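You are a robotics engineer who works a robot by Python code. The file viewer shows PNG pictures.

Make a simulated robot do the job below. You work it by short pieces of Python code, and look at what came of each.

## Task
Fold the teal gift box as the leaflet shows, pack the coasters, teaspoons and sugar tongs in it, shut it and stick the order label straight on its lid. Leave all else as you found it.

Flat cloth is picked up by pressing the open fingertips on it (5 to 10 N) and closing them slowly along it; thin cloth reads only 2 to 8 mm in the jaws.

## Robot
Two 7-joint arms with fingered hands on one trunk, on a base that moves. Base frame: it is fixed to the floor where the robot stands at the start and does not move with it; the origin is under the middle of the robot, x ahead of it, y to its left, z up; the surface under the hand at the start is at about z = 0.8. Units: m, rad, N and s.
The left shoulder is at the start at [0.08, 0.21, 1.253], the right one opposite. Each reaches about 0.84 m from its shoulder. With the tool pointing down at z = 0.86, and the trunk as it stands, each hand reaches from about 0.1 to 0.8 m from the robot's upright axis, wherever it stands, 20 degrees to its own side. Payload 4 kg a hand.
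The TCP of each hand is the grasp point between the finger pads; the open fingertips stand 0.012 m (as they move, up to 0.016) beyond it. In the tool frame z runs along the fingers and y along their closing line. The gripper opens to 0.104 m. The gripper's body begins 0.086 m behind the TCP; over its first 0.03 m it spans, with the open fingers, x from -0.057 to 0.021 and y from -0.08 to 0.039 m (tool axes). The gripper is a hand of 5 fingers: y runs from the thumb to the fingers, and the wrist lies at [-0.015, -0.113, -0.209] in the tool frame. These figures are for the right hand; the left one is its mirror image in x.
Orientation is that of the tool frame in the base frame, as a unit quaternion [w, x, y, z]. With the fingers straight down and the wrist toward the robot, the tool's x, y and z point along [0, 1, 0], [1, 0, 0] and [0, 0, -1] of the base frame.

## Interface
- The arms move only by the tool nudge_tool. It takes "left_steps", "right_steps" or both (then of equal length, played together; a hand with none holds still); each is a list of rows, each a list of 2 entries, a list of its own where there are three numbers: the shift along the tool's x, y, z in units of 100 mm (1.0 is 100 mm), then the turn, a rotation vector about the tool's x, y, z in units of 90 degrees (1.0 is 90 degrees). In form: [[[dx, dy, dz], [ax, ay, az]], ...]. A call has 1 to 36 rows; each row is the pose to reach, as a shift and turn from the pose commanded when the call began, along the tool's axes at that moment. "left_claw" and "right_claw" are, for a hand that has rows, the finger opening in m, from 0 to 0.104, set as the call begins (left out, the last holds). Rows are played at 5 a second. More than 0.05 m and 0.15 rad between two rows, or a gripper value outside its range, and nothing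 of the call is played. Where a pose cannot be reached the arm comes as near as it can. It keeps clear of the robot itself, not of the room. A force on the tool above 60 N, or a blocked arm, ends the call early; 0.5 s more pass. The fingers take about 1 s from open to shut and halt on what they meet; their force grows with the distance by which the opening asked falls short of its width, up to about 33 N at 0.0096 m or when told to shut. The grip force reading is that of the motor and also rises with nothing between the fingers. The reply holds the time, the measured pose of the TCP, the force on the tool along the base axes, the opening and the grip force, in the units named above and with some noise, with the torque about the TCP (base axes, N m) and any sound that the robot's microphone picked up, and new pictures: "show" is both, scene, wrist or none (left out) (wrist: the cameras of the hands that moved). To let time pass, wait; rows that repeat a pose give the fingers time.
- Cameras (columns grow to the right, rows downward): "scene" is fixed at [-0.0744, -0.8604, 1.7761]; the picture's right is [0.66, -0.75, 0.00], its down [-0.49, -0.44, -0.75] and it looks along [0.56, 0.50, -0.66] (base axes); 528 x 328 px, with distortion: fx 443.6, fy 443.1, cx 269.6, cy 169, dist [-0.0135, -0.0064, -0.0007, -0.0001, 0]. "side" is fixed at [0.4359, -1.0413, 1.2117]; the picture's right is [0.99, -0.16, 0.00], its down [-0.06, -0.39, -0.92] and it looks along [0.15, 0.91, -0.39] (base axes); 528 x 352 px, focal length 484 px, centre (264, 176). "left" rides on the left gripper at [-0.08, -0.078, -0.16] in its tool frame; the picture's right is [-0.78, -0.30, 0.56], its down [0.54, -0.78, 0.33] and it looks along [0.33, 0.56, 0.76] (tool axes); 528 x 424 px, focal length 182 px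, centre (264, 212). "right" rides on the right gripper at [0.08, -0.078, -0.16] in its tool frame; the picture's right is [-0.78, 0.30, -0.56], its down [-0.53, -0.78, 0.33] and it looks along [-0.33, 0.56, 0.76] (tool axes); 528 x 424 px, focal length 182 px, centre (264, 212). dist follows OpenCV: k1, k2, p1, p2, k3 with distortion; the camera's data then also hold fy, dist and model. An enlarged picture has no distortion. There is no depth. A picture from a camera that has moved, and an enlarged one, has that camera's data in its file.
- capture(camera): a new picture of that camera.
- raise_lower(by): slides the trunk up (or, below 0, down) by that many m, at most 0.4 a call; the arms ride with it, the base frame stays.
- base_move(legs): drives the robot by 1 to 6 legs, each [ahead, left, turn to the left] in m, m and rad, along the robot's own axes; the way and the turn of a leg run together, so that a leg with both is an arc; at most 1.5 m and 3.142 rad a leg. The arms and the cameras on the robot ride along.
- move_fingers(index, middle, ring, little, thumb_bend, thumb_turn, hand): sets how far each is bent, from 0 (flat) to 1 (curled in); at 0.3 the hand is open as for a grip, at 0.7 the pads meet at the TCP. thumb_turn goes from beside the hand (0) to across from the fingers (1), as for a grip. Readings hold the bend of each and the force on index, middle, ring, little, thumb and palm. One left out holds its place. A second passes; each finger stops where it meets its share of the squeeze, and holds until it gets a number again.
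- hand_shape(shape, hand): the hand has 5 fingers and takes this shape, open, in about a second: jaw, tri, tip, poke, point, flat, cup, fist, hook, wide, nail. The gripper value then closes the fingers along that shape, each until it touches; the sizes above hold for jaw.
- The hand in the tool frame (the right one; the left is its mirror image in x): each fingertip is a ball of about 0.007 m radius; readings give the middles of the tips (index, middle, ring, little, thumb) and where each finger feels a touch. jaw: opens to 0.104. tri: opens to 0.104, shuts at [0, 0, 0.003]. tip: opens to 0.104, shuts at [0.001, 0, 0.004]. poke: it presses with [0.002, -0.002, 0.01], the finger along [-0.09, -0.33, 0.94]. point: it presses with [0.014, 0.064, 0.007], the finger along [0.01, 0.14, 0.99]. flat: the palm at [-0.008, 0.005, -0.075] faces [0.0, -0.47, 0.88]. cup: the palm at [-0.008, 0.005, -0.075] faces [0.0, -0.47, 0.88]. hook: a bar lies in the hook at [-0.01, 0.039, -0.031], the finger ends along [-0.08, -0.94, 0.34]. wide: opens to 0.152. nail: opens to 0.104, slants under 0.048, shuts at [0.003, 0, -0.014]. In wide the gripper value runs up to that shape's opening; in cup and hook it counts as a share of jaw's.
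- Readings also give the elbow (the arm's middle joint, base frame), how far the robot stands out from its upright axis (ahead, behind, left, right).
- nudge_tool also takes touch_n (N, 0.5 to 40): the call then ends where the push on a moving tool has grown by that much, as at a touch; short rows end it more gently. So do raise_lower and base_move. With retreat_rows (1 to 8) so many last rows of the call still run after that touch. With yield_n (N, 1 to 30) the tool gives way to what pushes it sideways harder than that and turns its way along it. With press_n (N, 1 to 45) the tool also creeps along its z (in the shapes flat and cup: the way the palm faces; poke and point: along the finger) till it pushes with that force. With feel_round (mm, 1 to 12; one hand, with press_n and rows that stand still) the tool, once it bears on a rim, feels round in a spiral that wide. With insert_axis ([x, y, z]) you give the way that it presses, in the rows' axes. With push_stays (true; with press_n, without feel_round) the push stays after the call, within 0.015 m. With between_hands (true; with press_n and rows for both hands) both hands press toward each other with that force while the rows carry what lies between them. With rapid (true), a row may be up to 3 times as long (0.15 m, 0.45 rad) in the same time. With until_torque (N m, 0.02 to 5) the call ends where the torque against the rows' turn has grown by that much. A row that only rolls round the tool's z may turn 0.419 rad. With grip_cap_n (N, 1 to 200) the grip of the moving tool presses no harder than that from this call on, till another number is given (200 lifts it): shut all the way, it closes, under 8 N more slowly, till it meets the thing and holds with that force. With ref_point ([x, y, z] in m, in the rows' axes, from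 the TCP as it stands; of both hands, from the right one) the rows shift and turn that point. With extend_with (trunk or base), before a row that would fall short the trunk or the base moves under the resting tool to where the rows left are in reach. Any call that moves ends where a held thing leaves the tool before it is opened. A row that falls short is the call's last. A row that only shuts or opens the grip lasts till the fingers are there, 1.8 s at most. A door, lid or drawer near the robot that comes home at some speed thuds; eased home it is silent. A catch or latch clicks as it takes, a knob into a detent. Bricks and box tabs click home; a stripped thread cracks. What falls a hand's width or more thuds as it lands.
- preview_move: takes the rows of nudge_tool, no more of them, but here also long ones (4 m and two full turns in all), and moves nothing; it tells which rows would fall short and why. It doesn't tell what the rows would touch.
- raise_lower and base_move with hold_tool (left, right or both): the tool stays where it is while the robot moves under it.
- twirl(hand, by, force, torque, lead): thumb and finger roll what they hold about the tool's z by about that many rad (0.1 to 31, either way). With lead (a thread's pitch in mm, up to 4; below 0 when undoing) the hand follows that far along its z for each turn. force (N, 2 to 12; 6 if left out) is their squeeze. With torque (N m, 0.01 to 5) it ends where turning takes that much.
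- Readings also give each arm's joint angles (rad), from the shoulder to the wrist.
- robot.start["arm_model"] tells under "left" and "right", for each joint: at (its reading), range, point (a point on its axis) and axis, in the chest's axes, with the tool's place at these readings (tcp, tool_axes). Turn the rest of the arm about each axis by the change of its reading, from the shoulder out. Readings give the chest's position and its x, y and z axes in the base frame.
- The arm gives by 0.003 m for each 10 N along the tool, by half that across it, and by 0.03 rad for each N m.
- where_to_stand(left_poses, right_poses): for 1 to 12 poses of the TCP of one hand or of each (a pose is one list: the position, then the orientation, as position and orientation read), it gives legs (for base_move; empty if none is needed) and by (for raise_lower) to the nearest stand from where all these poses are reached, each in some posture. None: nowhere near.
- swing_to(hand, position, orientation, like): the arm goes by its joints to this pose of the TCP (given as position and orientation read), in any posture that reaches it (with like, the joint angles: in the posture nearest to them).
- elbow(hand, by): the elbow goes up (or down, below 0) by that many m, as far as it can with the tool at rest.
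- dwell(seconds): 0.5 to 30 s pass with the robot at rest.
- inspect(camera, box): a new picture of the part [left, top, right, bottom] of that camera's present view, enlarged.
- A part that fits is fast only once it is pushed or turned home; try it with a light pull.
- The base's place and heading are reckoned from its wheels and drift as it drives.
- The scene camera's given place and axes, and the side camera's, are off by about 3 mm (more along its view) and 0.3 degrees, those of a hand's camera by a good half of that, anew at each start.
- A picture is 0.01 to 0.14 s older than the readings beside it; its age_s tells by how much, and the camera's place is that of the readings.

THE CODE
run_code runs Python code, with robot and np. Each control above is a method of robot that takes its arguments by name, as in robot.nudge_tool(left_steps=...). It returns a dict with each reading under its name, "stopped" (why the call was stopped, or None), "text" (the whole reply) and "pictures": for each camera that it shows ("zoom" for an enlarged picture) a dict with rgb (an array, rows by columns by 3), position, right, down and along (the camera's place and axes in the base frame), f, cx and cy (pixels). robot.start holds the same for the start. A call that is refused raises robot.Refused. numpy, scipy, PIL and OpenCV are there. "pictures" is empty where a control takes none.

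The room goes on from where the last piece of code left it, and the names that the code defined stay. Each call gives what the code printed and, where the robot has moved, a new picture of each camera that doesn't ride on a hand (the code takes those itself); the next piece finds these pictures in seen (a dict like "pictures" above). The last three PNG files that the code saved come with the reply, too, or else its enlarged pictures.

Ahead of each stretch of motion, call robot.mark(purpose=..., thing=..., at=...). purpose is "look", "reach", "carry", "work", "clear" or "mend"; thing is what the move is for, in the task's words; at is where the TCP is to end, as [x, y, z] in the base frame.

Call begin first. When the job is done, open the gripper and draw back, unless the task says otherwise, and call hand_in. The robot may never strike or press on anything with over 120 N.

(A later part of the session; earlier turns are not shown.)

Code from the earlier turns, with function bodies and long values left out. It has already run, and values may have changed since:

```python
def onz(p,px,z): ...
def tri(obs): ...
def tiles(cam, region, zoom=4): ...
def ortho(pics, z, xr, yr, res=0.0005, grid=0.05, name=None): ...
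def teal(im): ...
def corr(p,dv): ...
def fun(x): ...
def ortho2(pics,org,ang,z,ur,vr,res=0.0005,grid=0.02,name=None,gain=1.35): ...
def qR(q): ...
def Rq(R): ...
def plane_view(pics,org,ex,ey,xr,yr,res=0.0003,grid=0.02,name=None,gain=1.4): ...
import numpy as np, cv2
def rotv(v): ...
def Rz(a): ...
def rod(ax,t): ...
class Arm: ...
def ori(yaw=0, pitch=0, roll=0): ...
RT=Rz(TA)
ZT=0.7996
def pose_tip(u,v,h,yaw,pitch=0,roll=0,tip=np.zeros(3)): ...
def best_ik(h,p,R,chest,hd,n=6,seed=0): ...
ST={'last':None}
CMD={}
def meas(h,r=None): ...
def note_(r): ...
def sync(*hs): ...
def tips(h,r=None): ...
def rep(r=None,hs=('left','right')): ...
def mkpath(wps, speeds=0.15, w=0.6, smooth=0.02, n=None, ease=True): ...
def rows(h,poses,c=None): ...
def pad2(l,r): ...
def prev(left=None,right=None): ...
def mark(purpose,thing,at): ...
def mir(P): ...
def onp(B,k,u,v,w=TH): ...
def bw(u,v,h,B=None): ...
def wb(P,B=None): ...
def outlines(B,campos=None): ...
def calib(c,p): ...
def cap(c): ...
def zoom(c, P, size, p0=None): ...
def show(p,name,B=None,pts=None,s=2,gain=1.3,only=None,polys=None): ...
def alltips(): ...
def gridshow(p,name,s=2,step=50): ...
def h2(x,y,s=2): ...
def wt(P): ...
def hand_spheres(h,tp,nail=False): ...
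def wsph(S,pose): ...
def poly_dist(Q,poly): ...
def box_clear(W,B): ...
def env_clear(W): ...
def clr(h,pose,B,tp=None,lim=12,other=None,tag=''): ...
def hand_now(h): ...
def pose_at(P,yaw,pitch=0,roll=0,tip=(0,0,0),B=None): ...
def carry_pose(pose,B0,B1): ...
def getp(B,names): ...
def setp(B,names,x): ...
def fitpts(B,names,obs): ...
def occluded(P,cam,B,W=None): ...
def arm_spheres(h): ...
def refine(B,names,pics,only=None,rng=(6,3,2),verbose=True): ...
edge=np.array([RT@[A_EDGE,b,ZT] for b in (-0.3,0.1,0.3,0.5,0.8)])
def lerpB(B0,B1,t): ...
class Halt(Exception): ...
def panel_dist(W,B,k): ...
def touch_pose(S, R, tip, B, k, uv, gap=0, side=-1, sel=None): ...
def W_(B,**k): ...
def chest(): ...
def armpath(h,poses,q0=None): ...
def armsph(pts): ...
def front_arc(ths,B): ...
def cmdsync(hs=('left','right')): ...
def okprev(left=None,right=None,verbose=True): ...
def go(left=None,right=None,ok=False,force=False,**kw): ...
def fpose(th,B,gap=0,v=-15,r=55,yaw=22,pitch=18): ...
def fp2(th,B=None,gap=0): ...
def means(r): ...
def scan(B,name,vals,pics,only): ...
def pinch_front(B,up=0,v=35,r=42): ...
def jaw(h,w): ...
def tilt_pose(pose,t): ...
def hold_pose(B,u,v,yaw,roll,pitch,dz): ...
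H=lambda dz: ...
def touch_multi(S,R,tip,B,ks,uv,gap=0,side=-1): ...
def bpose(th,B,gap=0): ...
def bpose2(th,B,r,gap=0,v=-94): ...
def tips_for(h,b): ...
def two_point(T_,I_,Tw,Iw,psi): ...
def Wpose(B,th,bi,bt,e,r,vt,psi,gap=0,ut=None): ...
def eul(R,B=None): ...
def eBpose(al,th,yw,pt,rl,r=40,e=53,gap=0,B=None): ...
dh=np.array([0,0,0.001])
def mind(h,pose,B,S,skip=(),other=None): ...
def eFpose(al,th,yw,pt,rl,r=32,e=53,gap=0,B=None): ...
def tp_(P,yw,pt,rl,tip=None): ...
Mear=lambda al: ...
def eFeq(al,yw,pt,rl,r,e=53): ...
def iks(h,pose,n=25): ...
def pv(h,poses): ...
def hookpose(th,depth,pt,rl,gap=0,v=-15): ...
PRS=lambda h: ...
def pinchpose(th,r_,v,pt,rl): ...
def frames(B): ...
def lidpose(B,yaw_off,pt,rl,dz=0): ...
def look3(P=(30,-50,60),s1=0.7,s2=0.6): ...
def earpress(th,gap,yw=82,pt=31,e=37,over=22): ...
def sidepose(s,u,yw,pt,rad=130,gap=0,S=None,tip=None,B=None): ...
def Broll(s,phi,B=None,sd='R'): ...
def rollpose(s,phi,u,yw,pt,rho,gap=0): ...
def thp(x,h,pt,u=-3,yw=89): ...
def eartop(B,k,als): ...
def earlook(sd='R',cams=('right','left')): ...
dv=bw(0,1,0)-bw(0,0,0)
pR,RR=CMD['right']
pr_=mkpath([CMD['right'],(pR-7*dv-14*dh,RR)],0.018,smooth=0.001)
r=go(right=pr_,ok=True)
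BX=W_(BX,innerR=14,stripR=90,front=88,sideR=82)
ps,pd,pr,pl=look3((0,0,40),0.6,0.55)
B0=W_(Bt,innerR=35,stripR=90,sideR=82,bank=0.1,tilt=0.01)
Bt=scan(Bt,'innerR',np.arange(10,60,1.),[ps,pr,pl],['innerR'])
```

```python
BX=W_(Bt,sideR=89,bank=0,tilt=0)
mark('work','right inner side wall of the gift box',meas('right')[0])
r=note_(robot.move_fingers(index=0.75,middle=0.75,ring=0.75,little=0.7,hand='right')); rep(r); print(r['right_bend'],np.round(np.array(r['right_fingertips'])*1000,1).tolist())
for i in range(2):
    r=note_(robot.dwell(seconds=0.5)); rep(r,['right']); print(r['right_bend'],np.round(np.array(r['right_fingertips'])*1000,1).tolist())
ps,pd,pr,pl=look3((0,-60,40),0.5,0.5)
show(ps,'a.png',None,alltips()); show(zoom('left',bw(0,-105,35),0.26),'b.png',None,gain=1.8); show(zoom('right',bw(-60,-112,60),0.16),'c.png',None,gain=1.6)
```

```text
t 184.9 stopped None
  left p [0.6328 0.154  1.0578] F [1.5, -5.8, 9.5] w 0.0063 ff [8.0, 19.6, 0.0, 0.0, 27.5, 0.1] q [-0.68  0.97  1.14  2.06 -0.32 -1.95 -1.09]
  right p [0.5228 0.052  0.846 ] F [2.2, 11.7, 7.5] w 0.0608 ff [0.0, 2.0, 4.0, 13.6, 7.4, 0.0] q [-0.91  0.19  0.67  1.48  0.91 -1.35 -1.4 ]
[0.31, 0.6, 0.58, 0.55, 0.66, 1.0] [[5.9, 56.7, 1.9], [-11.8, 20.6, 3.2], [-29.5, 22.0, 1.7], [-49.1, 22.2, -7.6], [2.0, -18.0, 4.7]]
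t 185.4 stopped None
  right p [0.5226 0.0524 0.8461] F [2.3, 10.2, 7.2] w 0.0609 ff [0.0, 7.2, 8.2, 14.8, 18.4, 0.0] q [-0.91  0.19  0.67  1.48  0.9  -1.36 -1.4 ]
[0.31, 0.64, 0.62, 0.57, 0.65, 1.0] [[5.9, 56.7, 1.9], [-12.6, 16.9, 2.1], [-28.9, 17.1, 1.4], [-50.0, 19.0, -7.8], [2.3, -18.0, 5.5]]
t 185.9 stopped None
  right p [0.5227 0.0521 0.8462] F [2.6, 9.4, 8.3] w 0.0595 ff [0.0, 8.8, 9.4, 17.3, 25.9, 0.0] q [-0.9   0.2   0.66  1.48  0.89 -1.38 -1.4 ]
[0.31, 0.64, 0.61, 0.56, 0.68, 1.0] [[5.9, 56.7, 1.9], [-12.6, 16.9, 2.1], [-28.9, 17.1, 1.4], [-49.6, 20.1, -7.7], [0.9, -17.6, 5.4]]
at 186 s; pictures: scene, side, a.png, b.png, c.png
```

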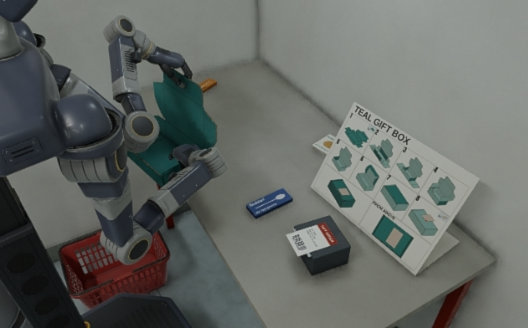

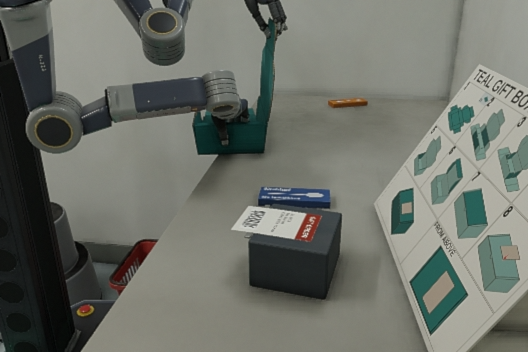

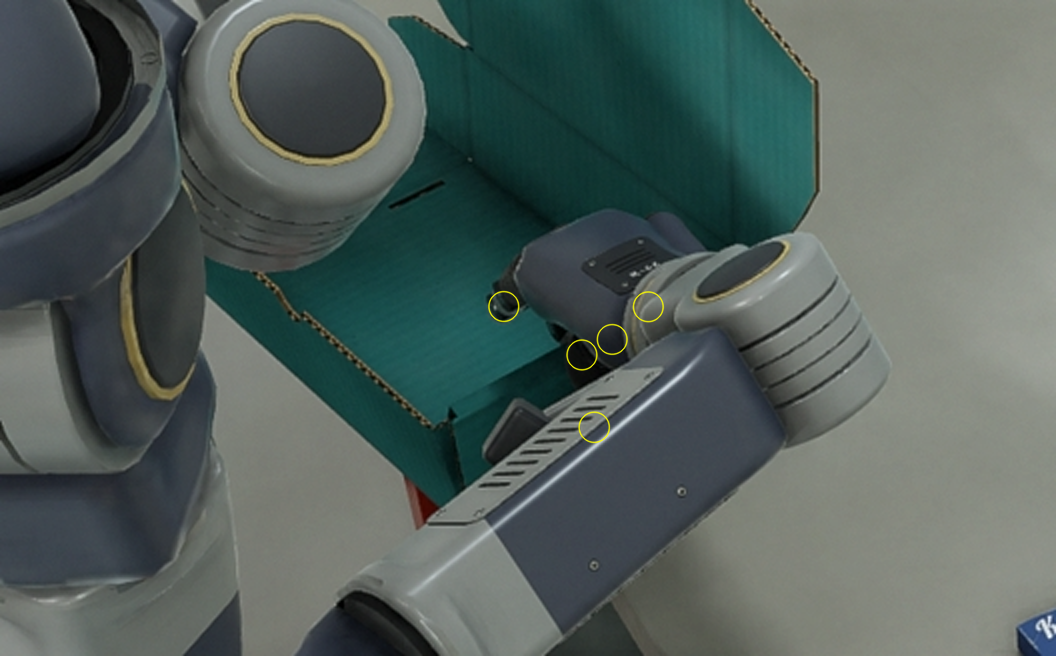

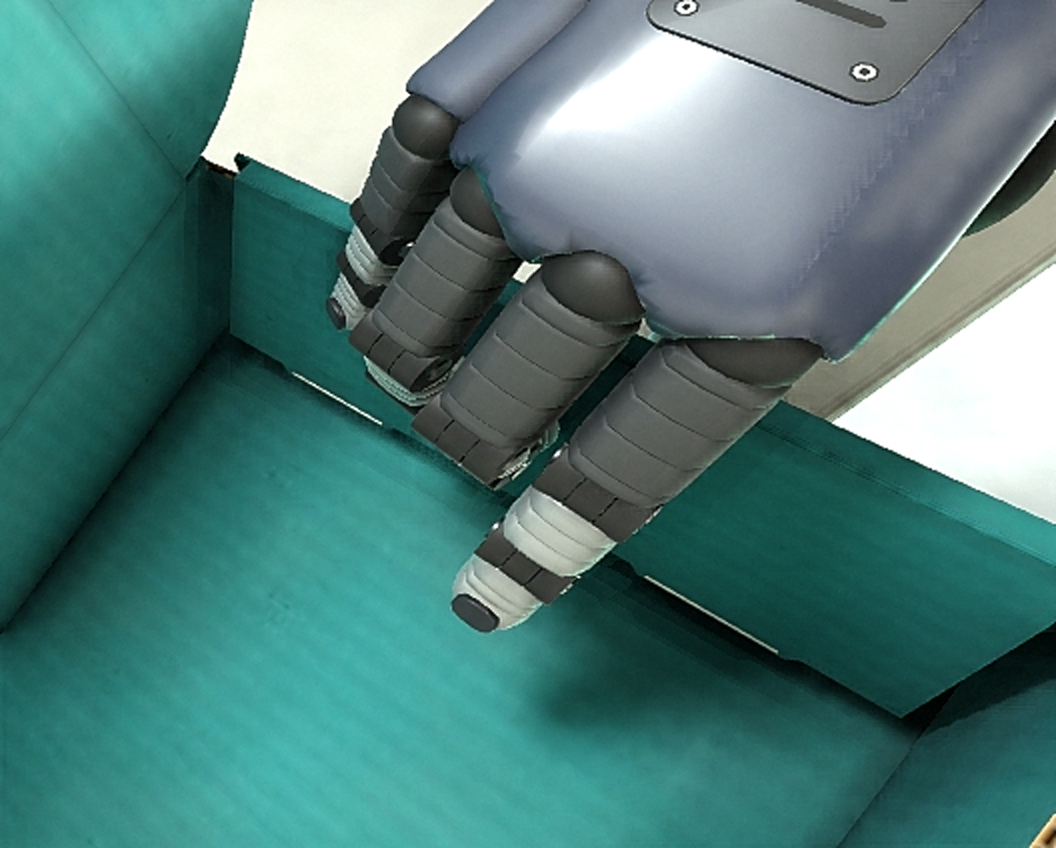

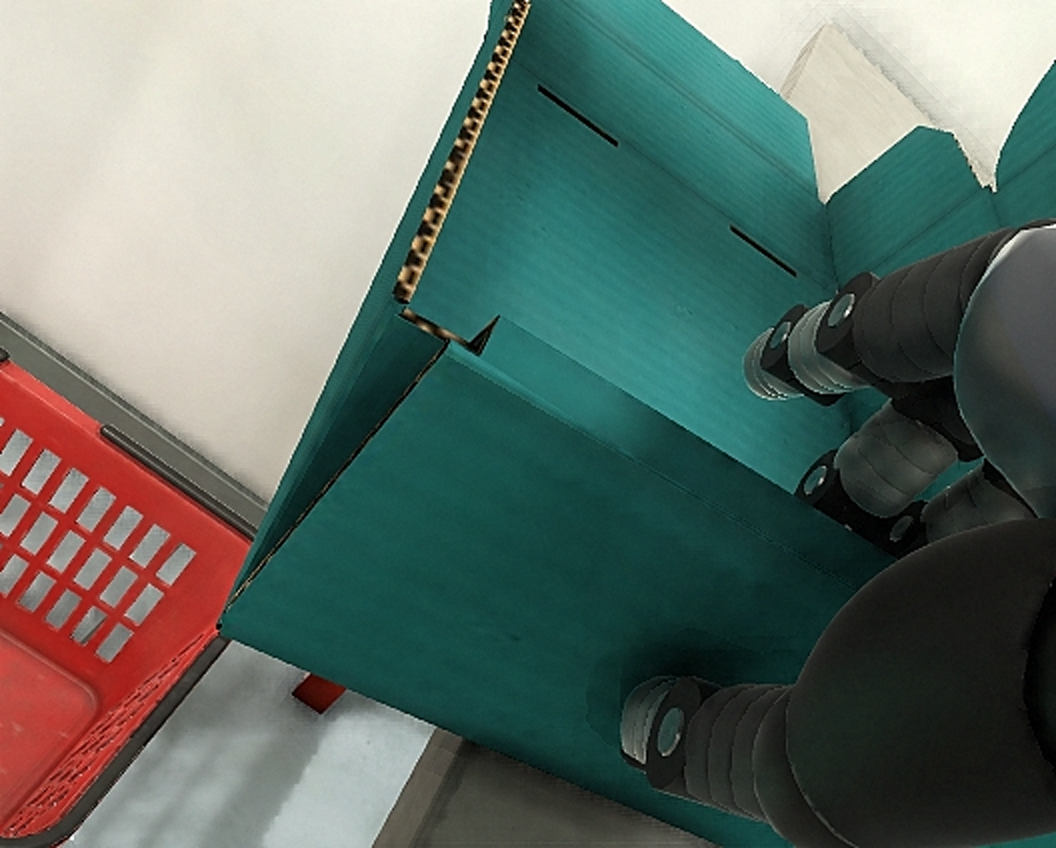

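```python
zl=zoom('left',bw(0,-105,35),0.26); zr=zoom('right',bw(-60,-112,60),0.16); ps,pd,pr,pl=look3((0,-60,40),0.5,0.5)
Bt=refine(W_(BX,bank=0.3,sideR=85,stripR=90,innerR=75),['x','y','yaw','bank','front','back','lid'],[ps,pd,pr],only=['base','front','back','lid','dustR','dustL','sideL','innerL','eFL','eBL'],rng=(8,5,3,2))
obs=[(zl,'innerR',(-73.5,-274,0),h2(903,716)),(zl,'innerR',(73.5,-274,0),h2(231,332)),(zl,'innerR',(76.5,-202.5,0),h2(233,180)),(zl,'sideR',(80.5,-196.5,0),h2(240,155)),(zr,'sideR',(-80.5,-196.5,0),h2(447,340)),(zr,'sideR',(-80.5,-123,0),h2(222,630)),(zr,'innerR',(-76.5,-202.5,0),h2(498,317))]
B2=fitpts(Bt,['sideR','stripR','innerR'],obs)
show(zl,'a.png',B2,tips('right'),gain=1.8); show(zr,'b.png',B2,tips('right'),gain=1.6); show(pd,'c.png',B2,alltips())
print(np.round(wb(tips('right'),B2)).tolist(),eul(meas('right')[1],B2),ST['last']['right_touch'])
```

```text
refine {'x': 544.5, 'y': 164.9, 'yaw': -5.1, 'bank': 0.3, 'front': 86.1, 'back': 83.4, 'lid': 2.0} n 659 med 0.29
fit {'sideR': np.float64(91.7), 'stripR': np.float64(49.3), 'innerR': np.float64(107.4)} res [  1.3   0.1  -1.1   0.1  -1.2  -0.5  -2.9   0.9  -3.8   3.1 -11.2   5.4
  -2.5  -3.5]
[[-13.0, -61.0, 67.0], [2.0, -99.0, 51.0], [18.0, -101.0, 53.0], [39.0, -104.0, 63.0], [-14.0, -128.0, 35.0]] [84.9 22.6 -1.5] [None, [-0.0117, 0.0133, 0.0021], [-0.029, 0.0137, 0.0012], [-0.0499, 0.016, -0.0255], [0.0011, -0.0127, 0.0071]]
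at 186 s; pictures: a.png, b.png, c.png
```

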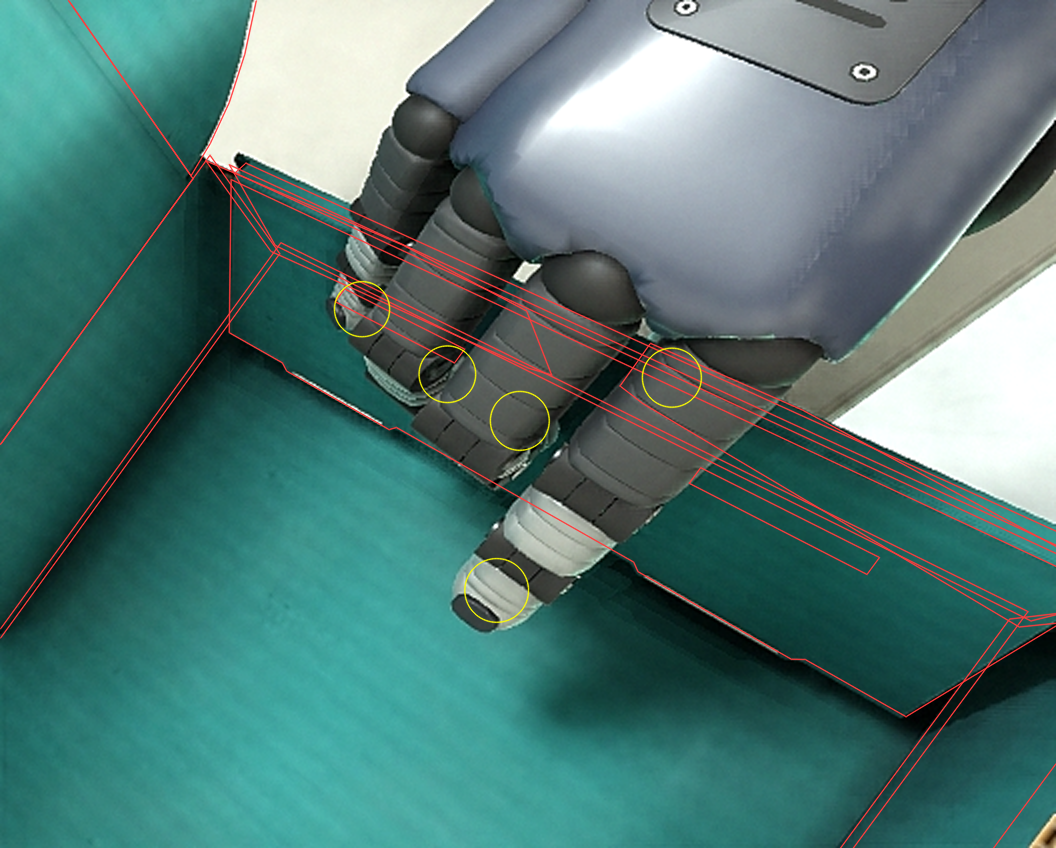

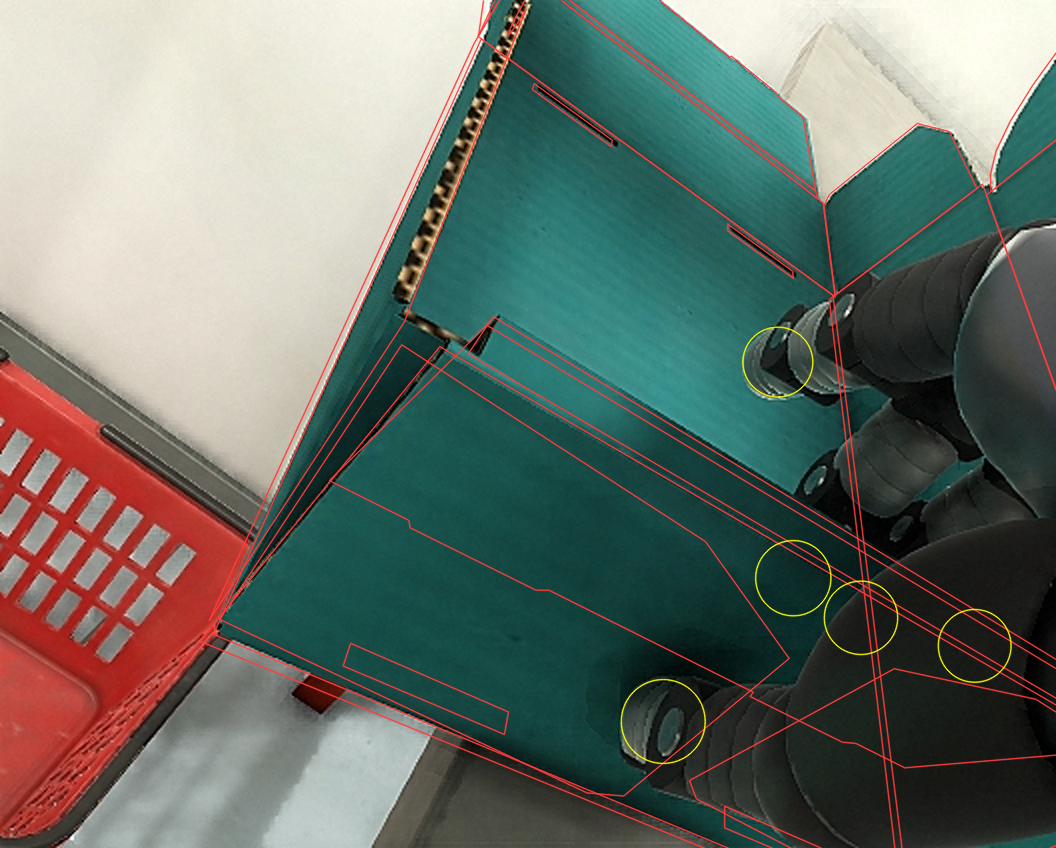

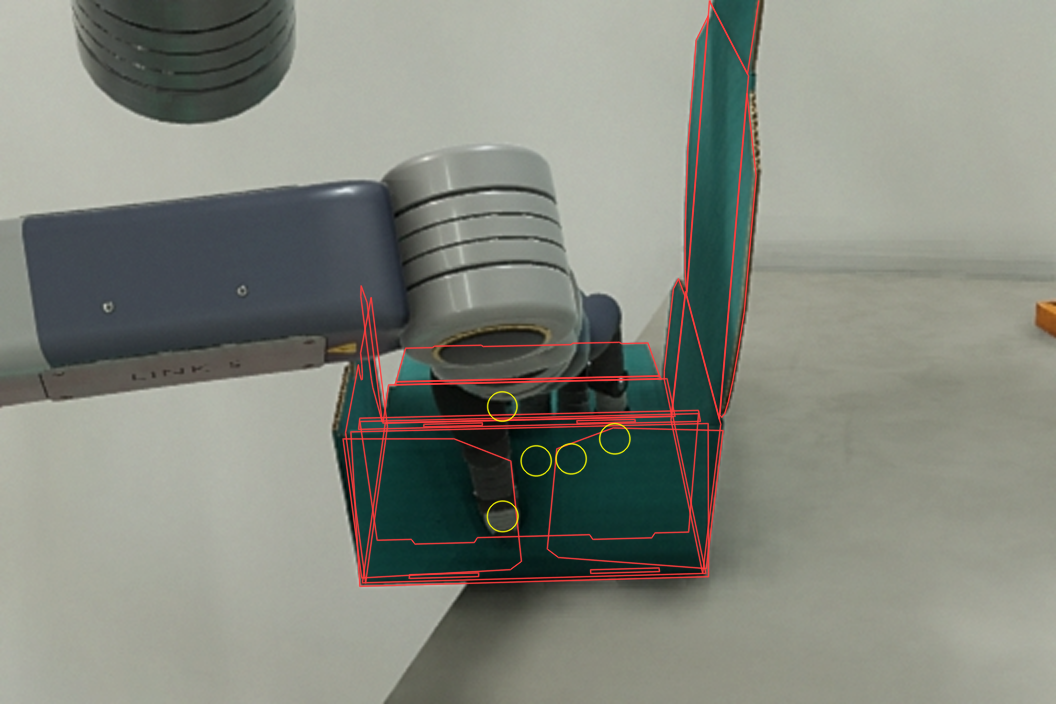

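```python
z1=zoom('scene',bw(-78,-118,68,B2),0.05); z2=zoom('side',bw(-70,-120,70,B2),0.05); z3=zoom('right',bw(-78,-119,74,B2),0.035)
show(z1,'a.png',None,gain=2.2); show(z2,'b.png',None,gain=2.2); show(z3,'c.png',None,gain=2.2)
```

```text
at 186 s; pictures: a.png, b.png, c.png
```

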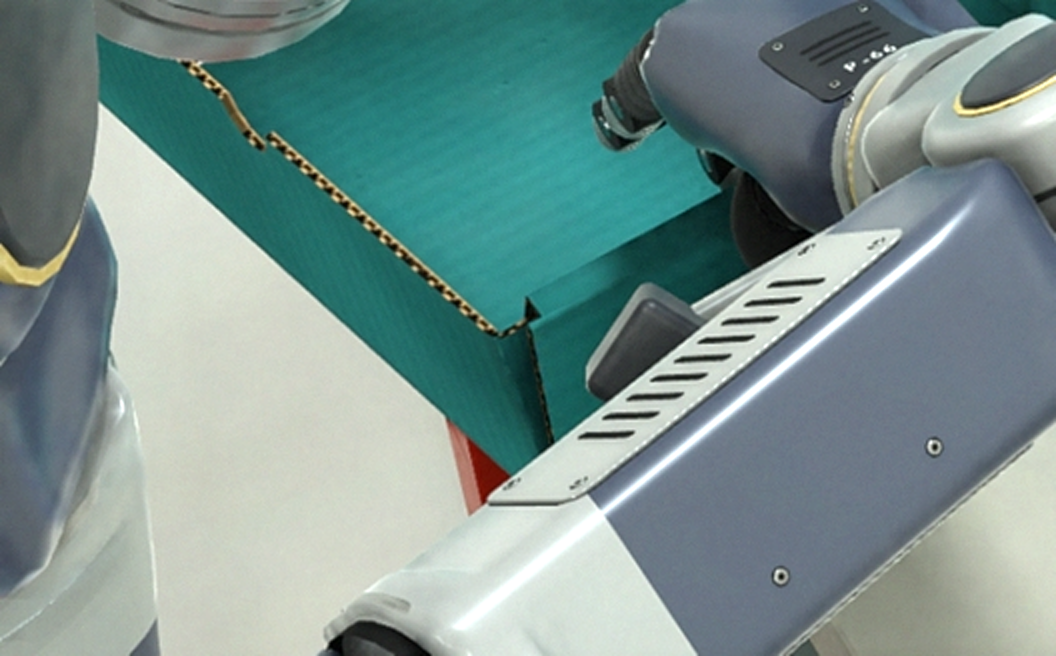

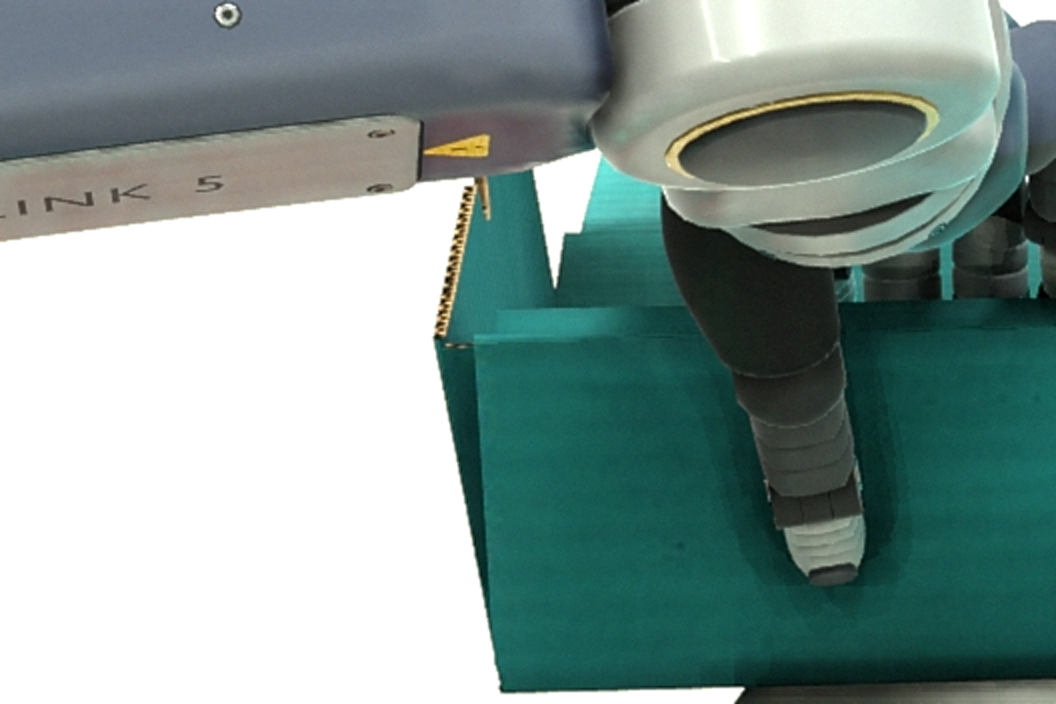

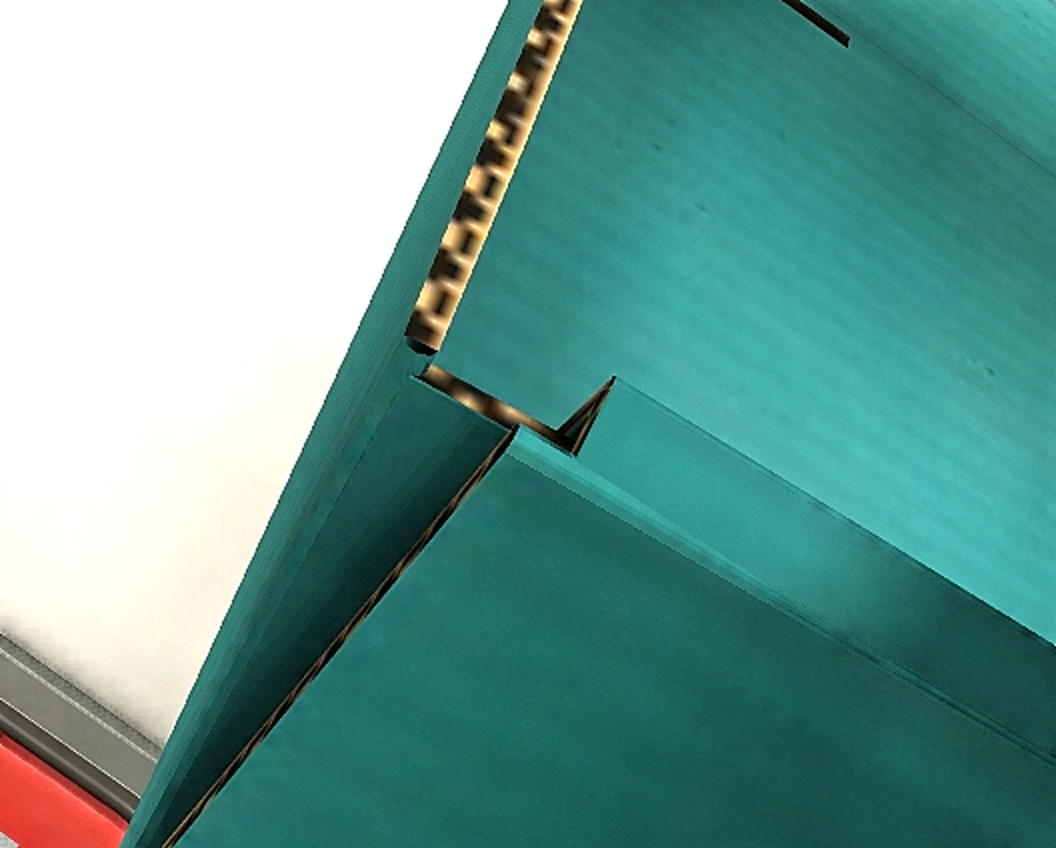

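```python
BX=W_(B2,bank=0,front=83.5); cmdsync(['right']); DK=np.array(ST['last']['right_fingertips']); TT=DK[4]
dv=bw(0,1,0)-bw(0,0,0); du=bw(1,0,0)-bw(0,0,0)
pR,RR=CMD['right']; T0=pR+RR@TT; print(np.round(wb(T0),1),eul(RR))
Rn=ori(BX['yaw']+86,7,0); goal=(T0+3*dv-3*dh-Rn@TT,Rn)
pr_=mkpath([CMD['right'],goal],0.02,w=0.2,smooth=0.001); print(len(pr_))
mark('work','right inner side wall of the gift box: press the tabs home',goal[0])
r=go(right=pr_+[pr_[-1]]*2,ok=True); rep(r,['left']); print(np.round(wb(tips('right'))).tolist(),np.round(np.array(r['right_fingertips'])*1000,1).tolist(),r['right_touch'])
show(zoom('left',bw(0,-105,35),0.26),'a.png',None,gain=1.8); show(zoom('side',bw(-20,-120,50),0.2),'b.png',None,gain=1.8); show(zoom('right',bw(-60,-112,60),0.16),'c.png',None,gain=1.6)
```

```text
[ -13.  -133.    29.8] [82.2 23.6 -0.7]
9
right rows 11 err mm [0.6 0.9 8.3] deg [ 0.5 -1.   0.7]
t 188.4 stopped None
  right p [0.5242 0.0539 0.8422] F [-3.3, 1.0, 16.3] w 0.0606 ff [0.0, 9.7, 9.8, 2.3, 16.9, 0.0] q [-0.91  0.32  0.56  1.48  0.56 -1.48 -1.24]
  > right joints allow a turn about the tool's z of: [0.873, -2.269]
t 188.4 stopped None
  left p [0.6319 0.1535 1.0588] F [1.2, -3.4, 9.8] w 0.0067 ff [8.0, 21.3, 0.0, 0.0, 28.9, 0.0] q [-0.68  0.97  1.14  2.06 -0.32 -1.94 -1.09]
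  > right joints allow a turn about the tool's z of: [0.873, -2.269]
[[-13.0, -56.0, 48.0], [3.0, -99.0, 45.0], [19.0, -101.0, 47.0], [37.0, -103.0, 54.0], [-9.0, -128.0, 36.0]] [[5.9, 56.7, 1.9], [-13.0, 13.9, 0.0], [-28.7, 13.2, -2.6], [-46.5, 13.6, -8.9], [-2.4, -16.5, 4.5]] [None, [-0.014, 0.0099, 0.0044], [-0.0281, 0.0086, -0.0015], [-0.0474, 0.0095, -0.0083], [-0.0026, -0.0127, 0.0042]]
at 188 s; pictures: scene, side, a.png, b.png, c.png
```

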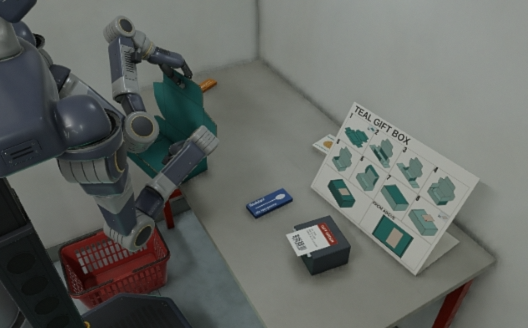

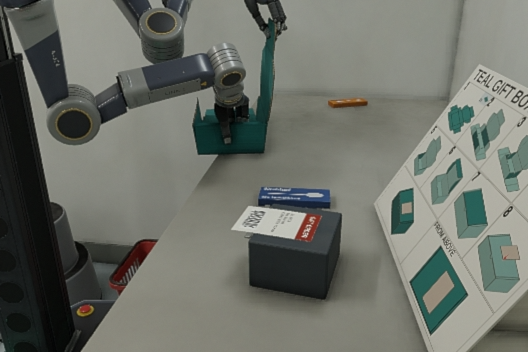

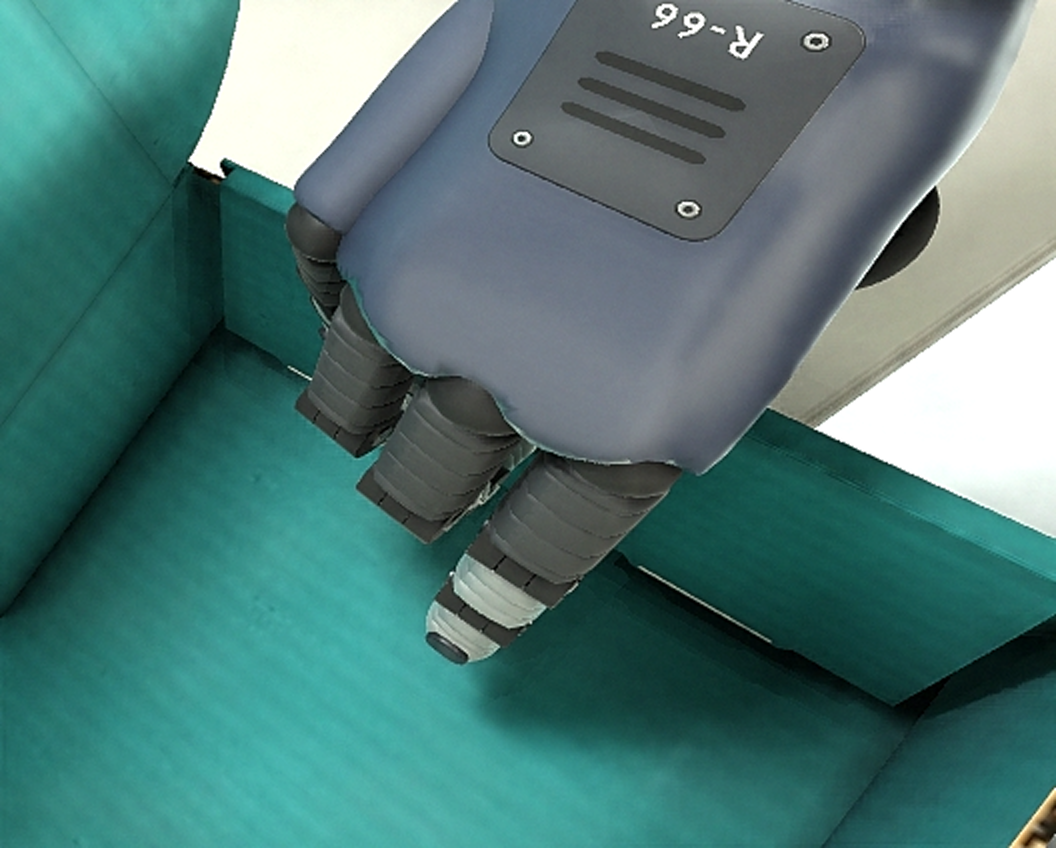

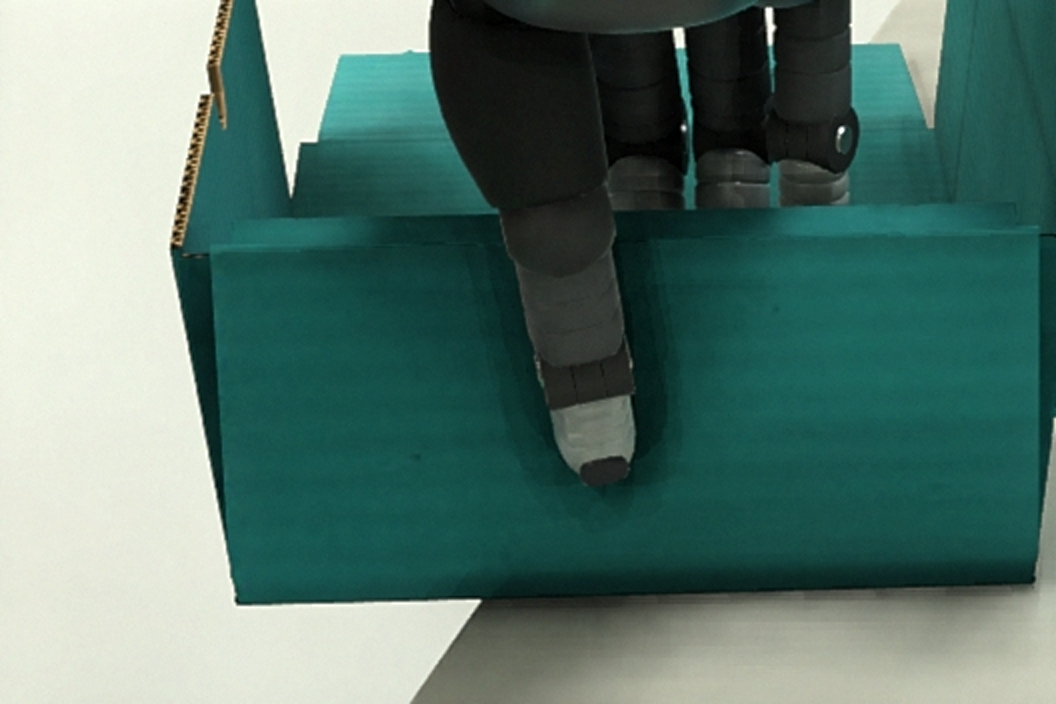

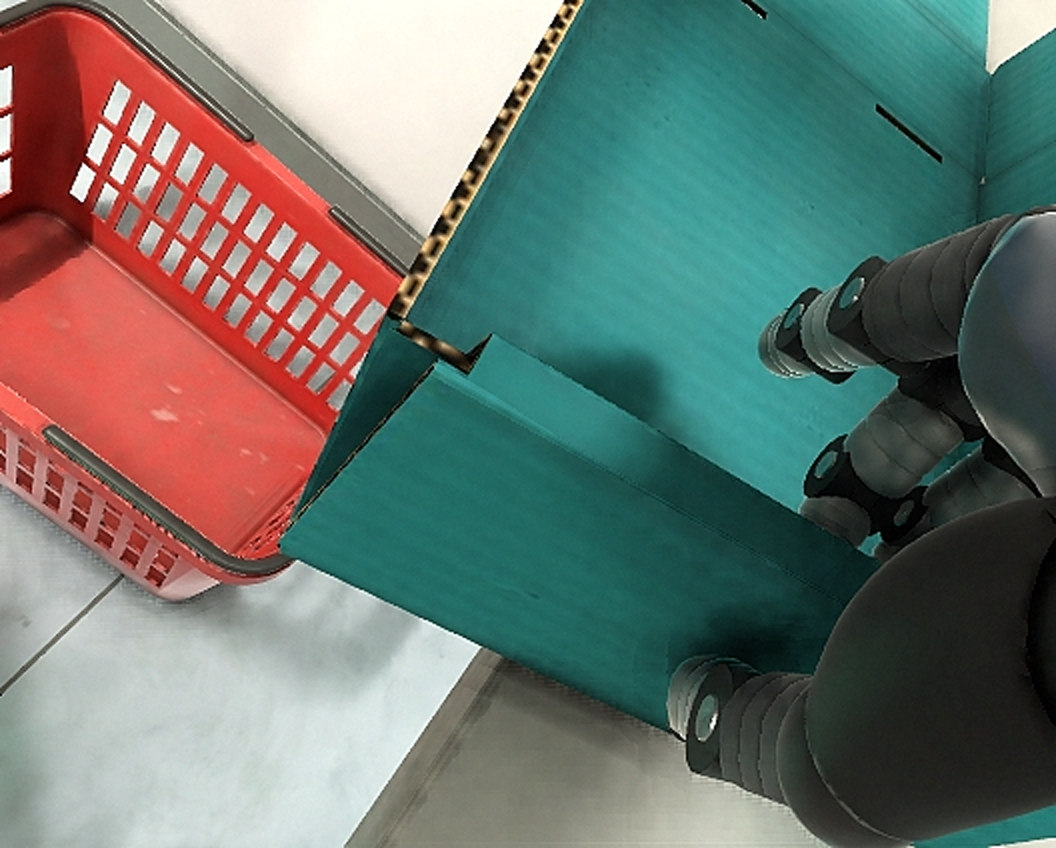

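```python
ps,pd,pr,pl=look3((0,-20,40),0.6,0.55)
BX=refine(W_(BX,sideR=90,stripR=62,innerR=98),['x','y','yaw','front','back','lid'],[ps,pd,pr],only=['base','front','back','lid','dustR','dustL','sideL','innerL','eFL','eBL','sideR'],rng=(5,3,2))
cmdsync(); print('table',np.round(wt(BX['org']),3))
def Bat(a,b,yaw,B=None): return W_(B or BX,org=np.array([a,b,ZT])@RT.T,yaw=yaw)
a0,b0,_=wt(BX['org']); BT=Bat(0.535,0.17,4)
pm,Rm=meas('right'); G0=(pm-0.5*dh,CMD['right'][1])
Bs=[Bat(a0+0.022,b0-0.02,BX['yaw']-1),Bat(0.52,0.26,-2),BT]
rw=[CMD['right'],G0]+[carry_pose(G0,BX,b) for b in Bs]
pL,RL=CMD['left']; print(eul(RL),np.round(wb(pL)))
LUP=(pL+58*dh-6*du,ori(BX['yaw']-26,16,-6))
print(pv('left',[LUP]))
SLs=hand_spheres('left',jaw('left',0.0)); JS=jaw('left',0.0)
def toppress(B,u,h,yw=-80,pt=15,rl=28,x=4.5): return pose_at((u,-123+x,h),yw,pt,rl,np.array([-0.004,0.002,0.0045]),B)
RH=wsph(hand_spheres('right',ST['last']['right_fingertips']),rw[-1])
for u,yw,pt,rl in [(-52,-80,15,28),(-52,-60,15,20),(-52,-45,20,15),(-55,-30,20,0),(-55,-60,25,25)]:
    p=toppress(BT,u,86,yw,pt,rl); print((u,yw,pt,rl),end=''); clr('left',p,BT,JS,lim=30,other=RH)
    print('    ',[(round(m,2),np.round(q,2).tolist()) for m,q,pts in iks('left',p,8)[:2]])
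print(pv('right',rw[1:]),[np.round(q,2).tolist() for q,e,_ in armpath('right',rw)][-1])
```

```text
refine {'x': 545.3, 'y': 166.7, 'yaw': -5.0, 'front': 82.3, 'back': 83.4, 'lid': 2.2} n 763 med 0.44
table [0.465 0.33  0.8  ]
[-26.5   5.7   0.6] [ 88.  -3. 255.]
['every row is in reach']
(-52, -80, 15, 28) OTHER-palm:little -38 stripR:index 3 innerR:index 4 sideR:index 5 eFR:index 6
     [(np.float64(0.74), [-0.32, -0.01, -0.47, 1.82, -0.1, -0.81, -0.44]), (np.float64(0.74), [0.84, -0.21, -1.47, 1.82, -0.06, -0.79, -0.73])]
(-52, -60, 15, 20) OTHER-palm:ring -38 stripR:index 3 innerR:index 4 sideR:index 5 eFR:index 6 front:thumb 29
     [(np.float64(0.78), [-0.25, 0.08, -0.69, 1.79, -0.42, -1.0, 0.15]), (np.float64(0.78), [0.34, 0.57, -1.68, 1.79, -0.26, -1.17, 0.69])]
(-52, -45, 20, 15) OTHER-palm:ring -36 innerR:thumb 3 stripR:index 3 sideR:index 6 eFR:index 7 front:thumb 26
     [(np.float64(0.82), [-0.81, 0.07, -0.2, 1.75, -0.69, -1.05, 0.54]), (np.float64(0.65), [0.9, -0.5, -1.5, 1.75, -0.8, -0.7, 0.06])]
(-55, -30, 20, 0) OTHER-palm:ring -38 innerR:thumb 2 stripR:thumb 3 sideR:index 6 eFR:index 8 front:thumb 22
     [(np.float64(0.68), [-1.19, 0.06, 0.22, 1.77, -0.67, -1.06, 0.78]), (np.float64(0.6), [0.21, 0.77, -1.83, 1.77, -0.25, -1.41, 1.51])]
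(-55, -60, 25, 25) OTHER-palm:little -30 innerR:thumb 3 stripR:index 4 sideR:index 6 eFR:index 7 front:thumb 23
     [(np.float64(0.8), [-0.49, -0.06, -0.48, 1.77, -0.76, -0.77, 0.38]), (np.float64(0.71), [0.58, 0.34, -1.86, 1.77, -0.68, -1.02, 0.74])]
['every row is in reach'] [-0.4, 0.51, 0.62, 1.26, 0.47, -1.9, -1.77]
at 188 s; pictures: scene, side, 787_zoom.png, 789_zoom.png
```

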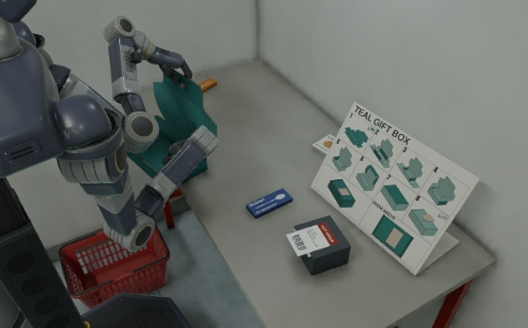

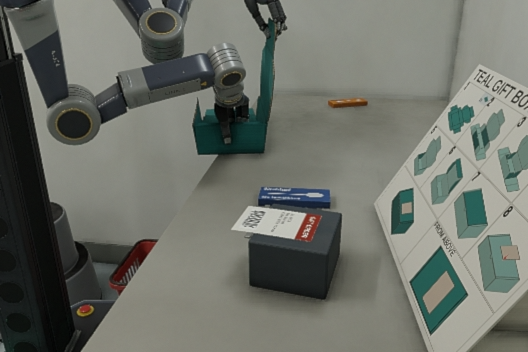

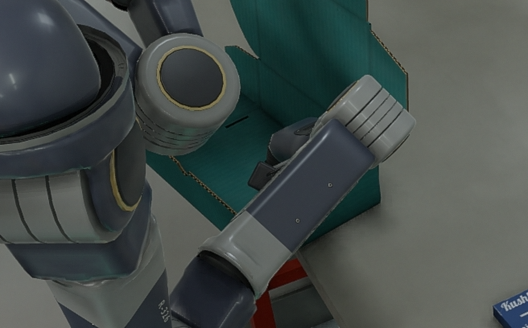

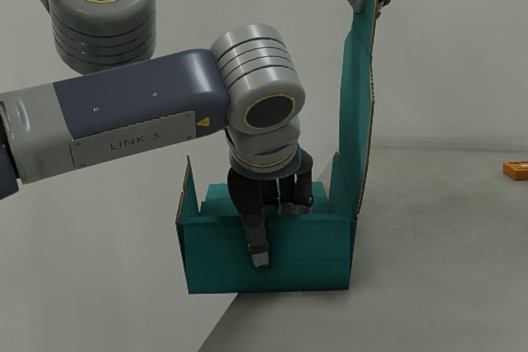

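```python
print(ST['last']['right_bend'])
pm,Rm=meas('right'); pR,RR=CMD['right']
mark('mend','right inner side wall of the gift box: ease the wedged fold',pm)
r=go(right=mkpath([CMD['right'],(pm-1*dh,RR)],0.02,smooth=0,n=2),ok=True,quiet=True)
r=note_(robot.move_fingers(index=0.43,middle=0.43,ring=0.43,little=0.3,thumb_bend=0.63,hand='right')); rep(r); print(r['right_bend'],np.round(np.array(r['right_fingertips'])*1000,1).tolist())
cmdsync(['left']); pL,RL=CMD['left']
r=go(left=mkpath([CMD['left'],(pL-17*du+1*dh,RL)],0.025,smooth=0,n=5),press_n=8,push_stays=True,ok=True); rep(r,['right']); print(r['right_bend'],np.round(np.array(r['right_fingertips'])*1000,1).tolist())
def foldlook(sd='R'):
    sv=-1 if sd=='R' else 1
    ps,pd,pr,pl=look3((0,sv*20,40),0.6,0.55)
    B=refine(BX,['x','y','yaw','front','back','lid'],[ps,pd,pr],only=['base','front','back','lid','dustR','dustL','sideL','innerL','eFL','eBL'],rng=(8,5,3,2))
    show(zoom('left',bw(0,-105,35,B),0.26),'a.png',None,gain=1.8); show(zoom('side',bw(0,-120,50,B),0.2),'b.png',None,gain=1.8); show(zoom('right',bw(-60,-112,60,B),0.16),'c.png',None,gain=1.6)
    print(np.round(wb(tips('right'),B)).tolist()); return B
BX=W_(BX,back=86); Bt=foldlook()
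```

```text
[0.31, 0.68, 0.67, 0.62, 0.64, 1.0]
t 190.3 stopped None
  left p [0.6331 0.1537 1.0584] F [1.0, -0.3, 9.0] w 0.0063 ff [8.2, 21.5, 0.0, 0.0, 29.4, 0.1] q [-0.68  0.97  1.14  2.06 -0.32 -1.94 -1.09]
  right p [0.5244 0.053  0.8407] F [1.1, -2.1, 0.0] w 0.0598 ff [0.0, 0.0, 1.2, 0.0, 2.9, 0.0] q [-0.91  0.32  0.56  1.48  0.55 -1.48 -1.22]
[0.31, 0.37, 0.43, 0.39, 0.65, 1.0] [[5.9, 56.7, 1.9], [-12.5, 51.0, 2.4], [-27.8, 42.8, -0.5], [-44.9, 48.2, -14.8], [-4.5, -16.3, 2.8]]
left rows 5 err mm [ 0.2 -1.4  3.6] deg [-0.4 -0.7 -0.4]
t 191.9 stopped None
  left p [0.6154 0.1557 1.059 ] F [1.7, -1.0, 10.6] w 0.0063 ff [6.7, 22.8, 0.1, 0.0, 29.0, 0.1] q [-0.7   0.95  1.15  2.13 -0.32 -1.98 -1.1 ]
  > left joints allow a turn about the tool's z of: [1.745, -4.014]
t 191.9 stopped None
  right p [0.5243 0.0535 0.8407] F [-0.2, -1.1, 0.2] w 0.0581 ff [0.0, 0.1, 1.0, 0.0, 2.1, 0.1] q [-0.91  0.32  0.56  1.48  0.55 -1.48 -1.22]
  > left joints allow a turn about the tool's z of: [1.745, -4.014]
[0.31, 0.43, 0.45, 0.38, 0.61, 1.0] [[5.9, 56.7, 1.9], [-12.1, 42.4, 1.9], [-29.0, 39.6, -0.5], [-45.1, 48.7, -15.2], [2.1, -16.1, 1.9]]
refine {'x': 543.6, 'y': 167.9, 'yaw': -5.3, 'front': 81.7, 'back': 85.8, 'lid': 3.2} n 618 med 0.36
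[[-11.0, -59.0, 46.0], [6.0, -74.0, 44.0], [23.0, -79.0, 46.0], [40.0, -72.0, 62.0], [-12.0, -131.0, 37.0]]
at 192 s; pictures: scene, side, a.png, b.png, c.png
```

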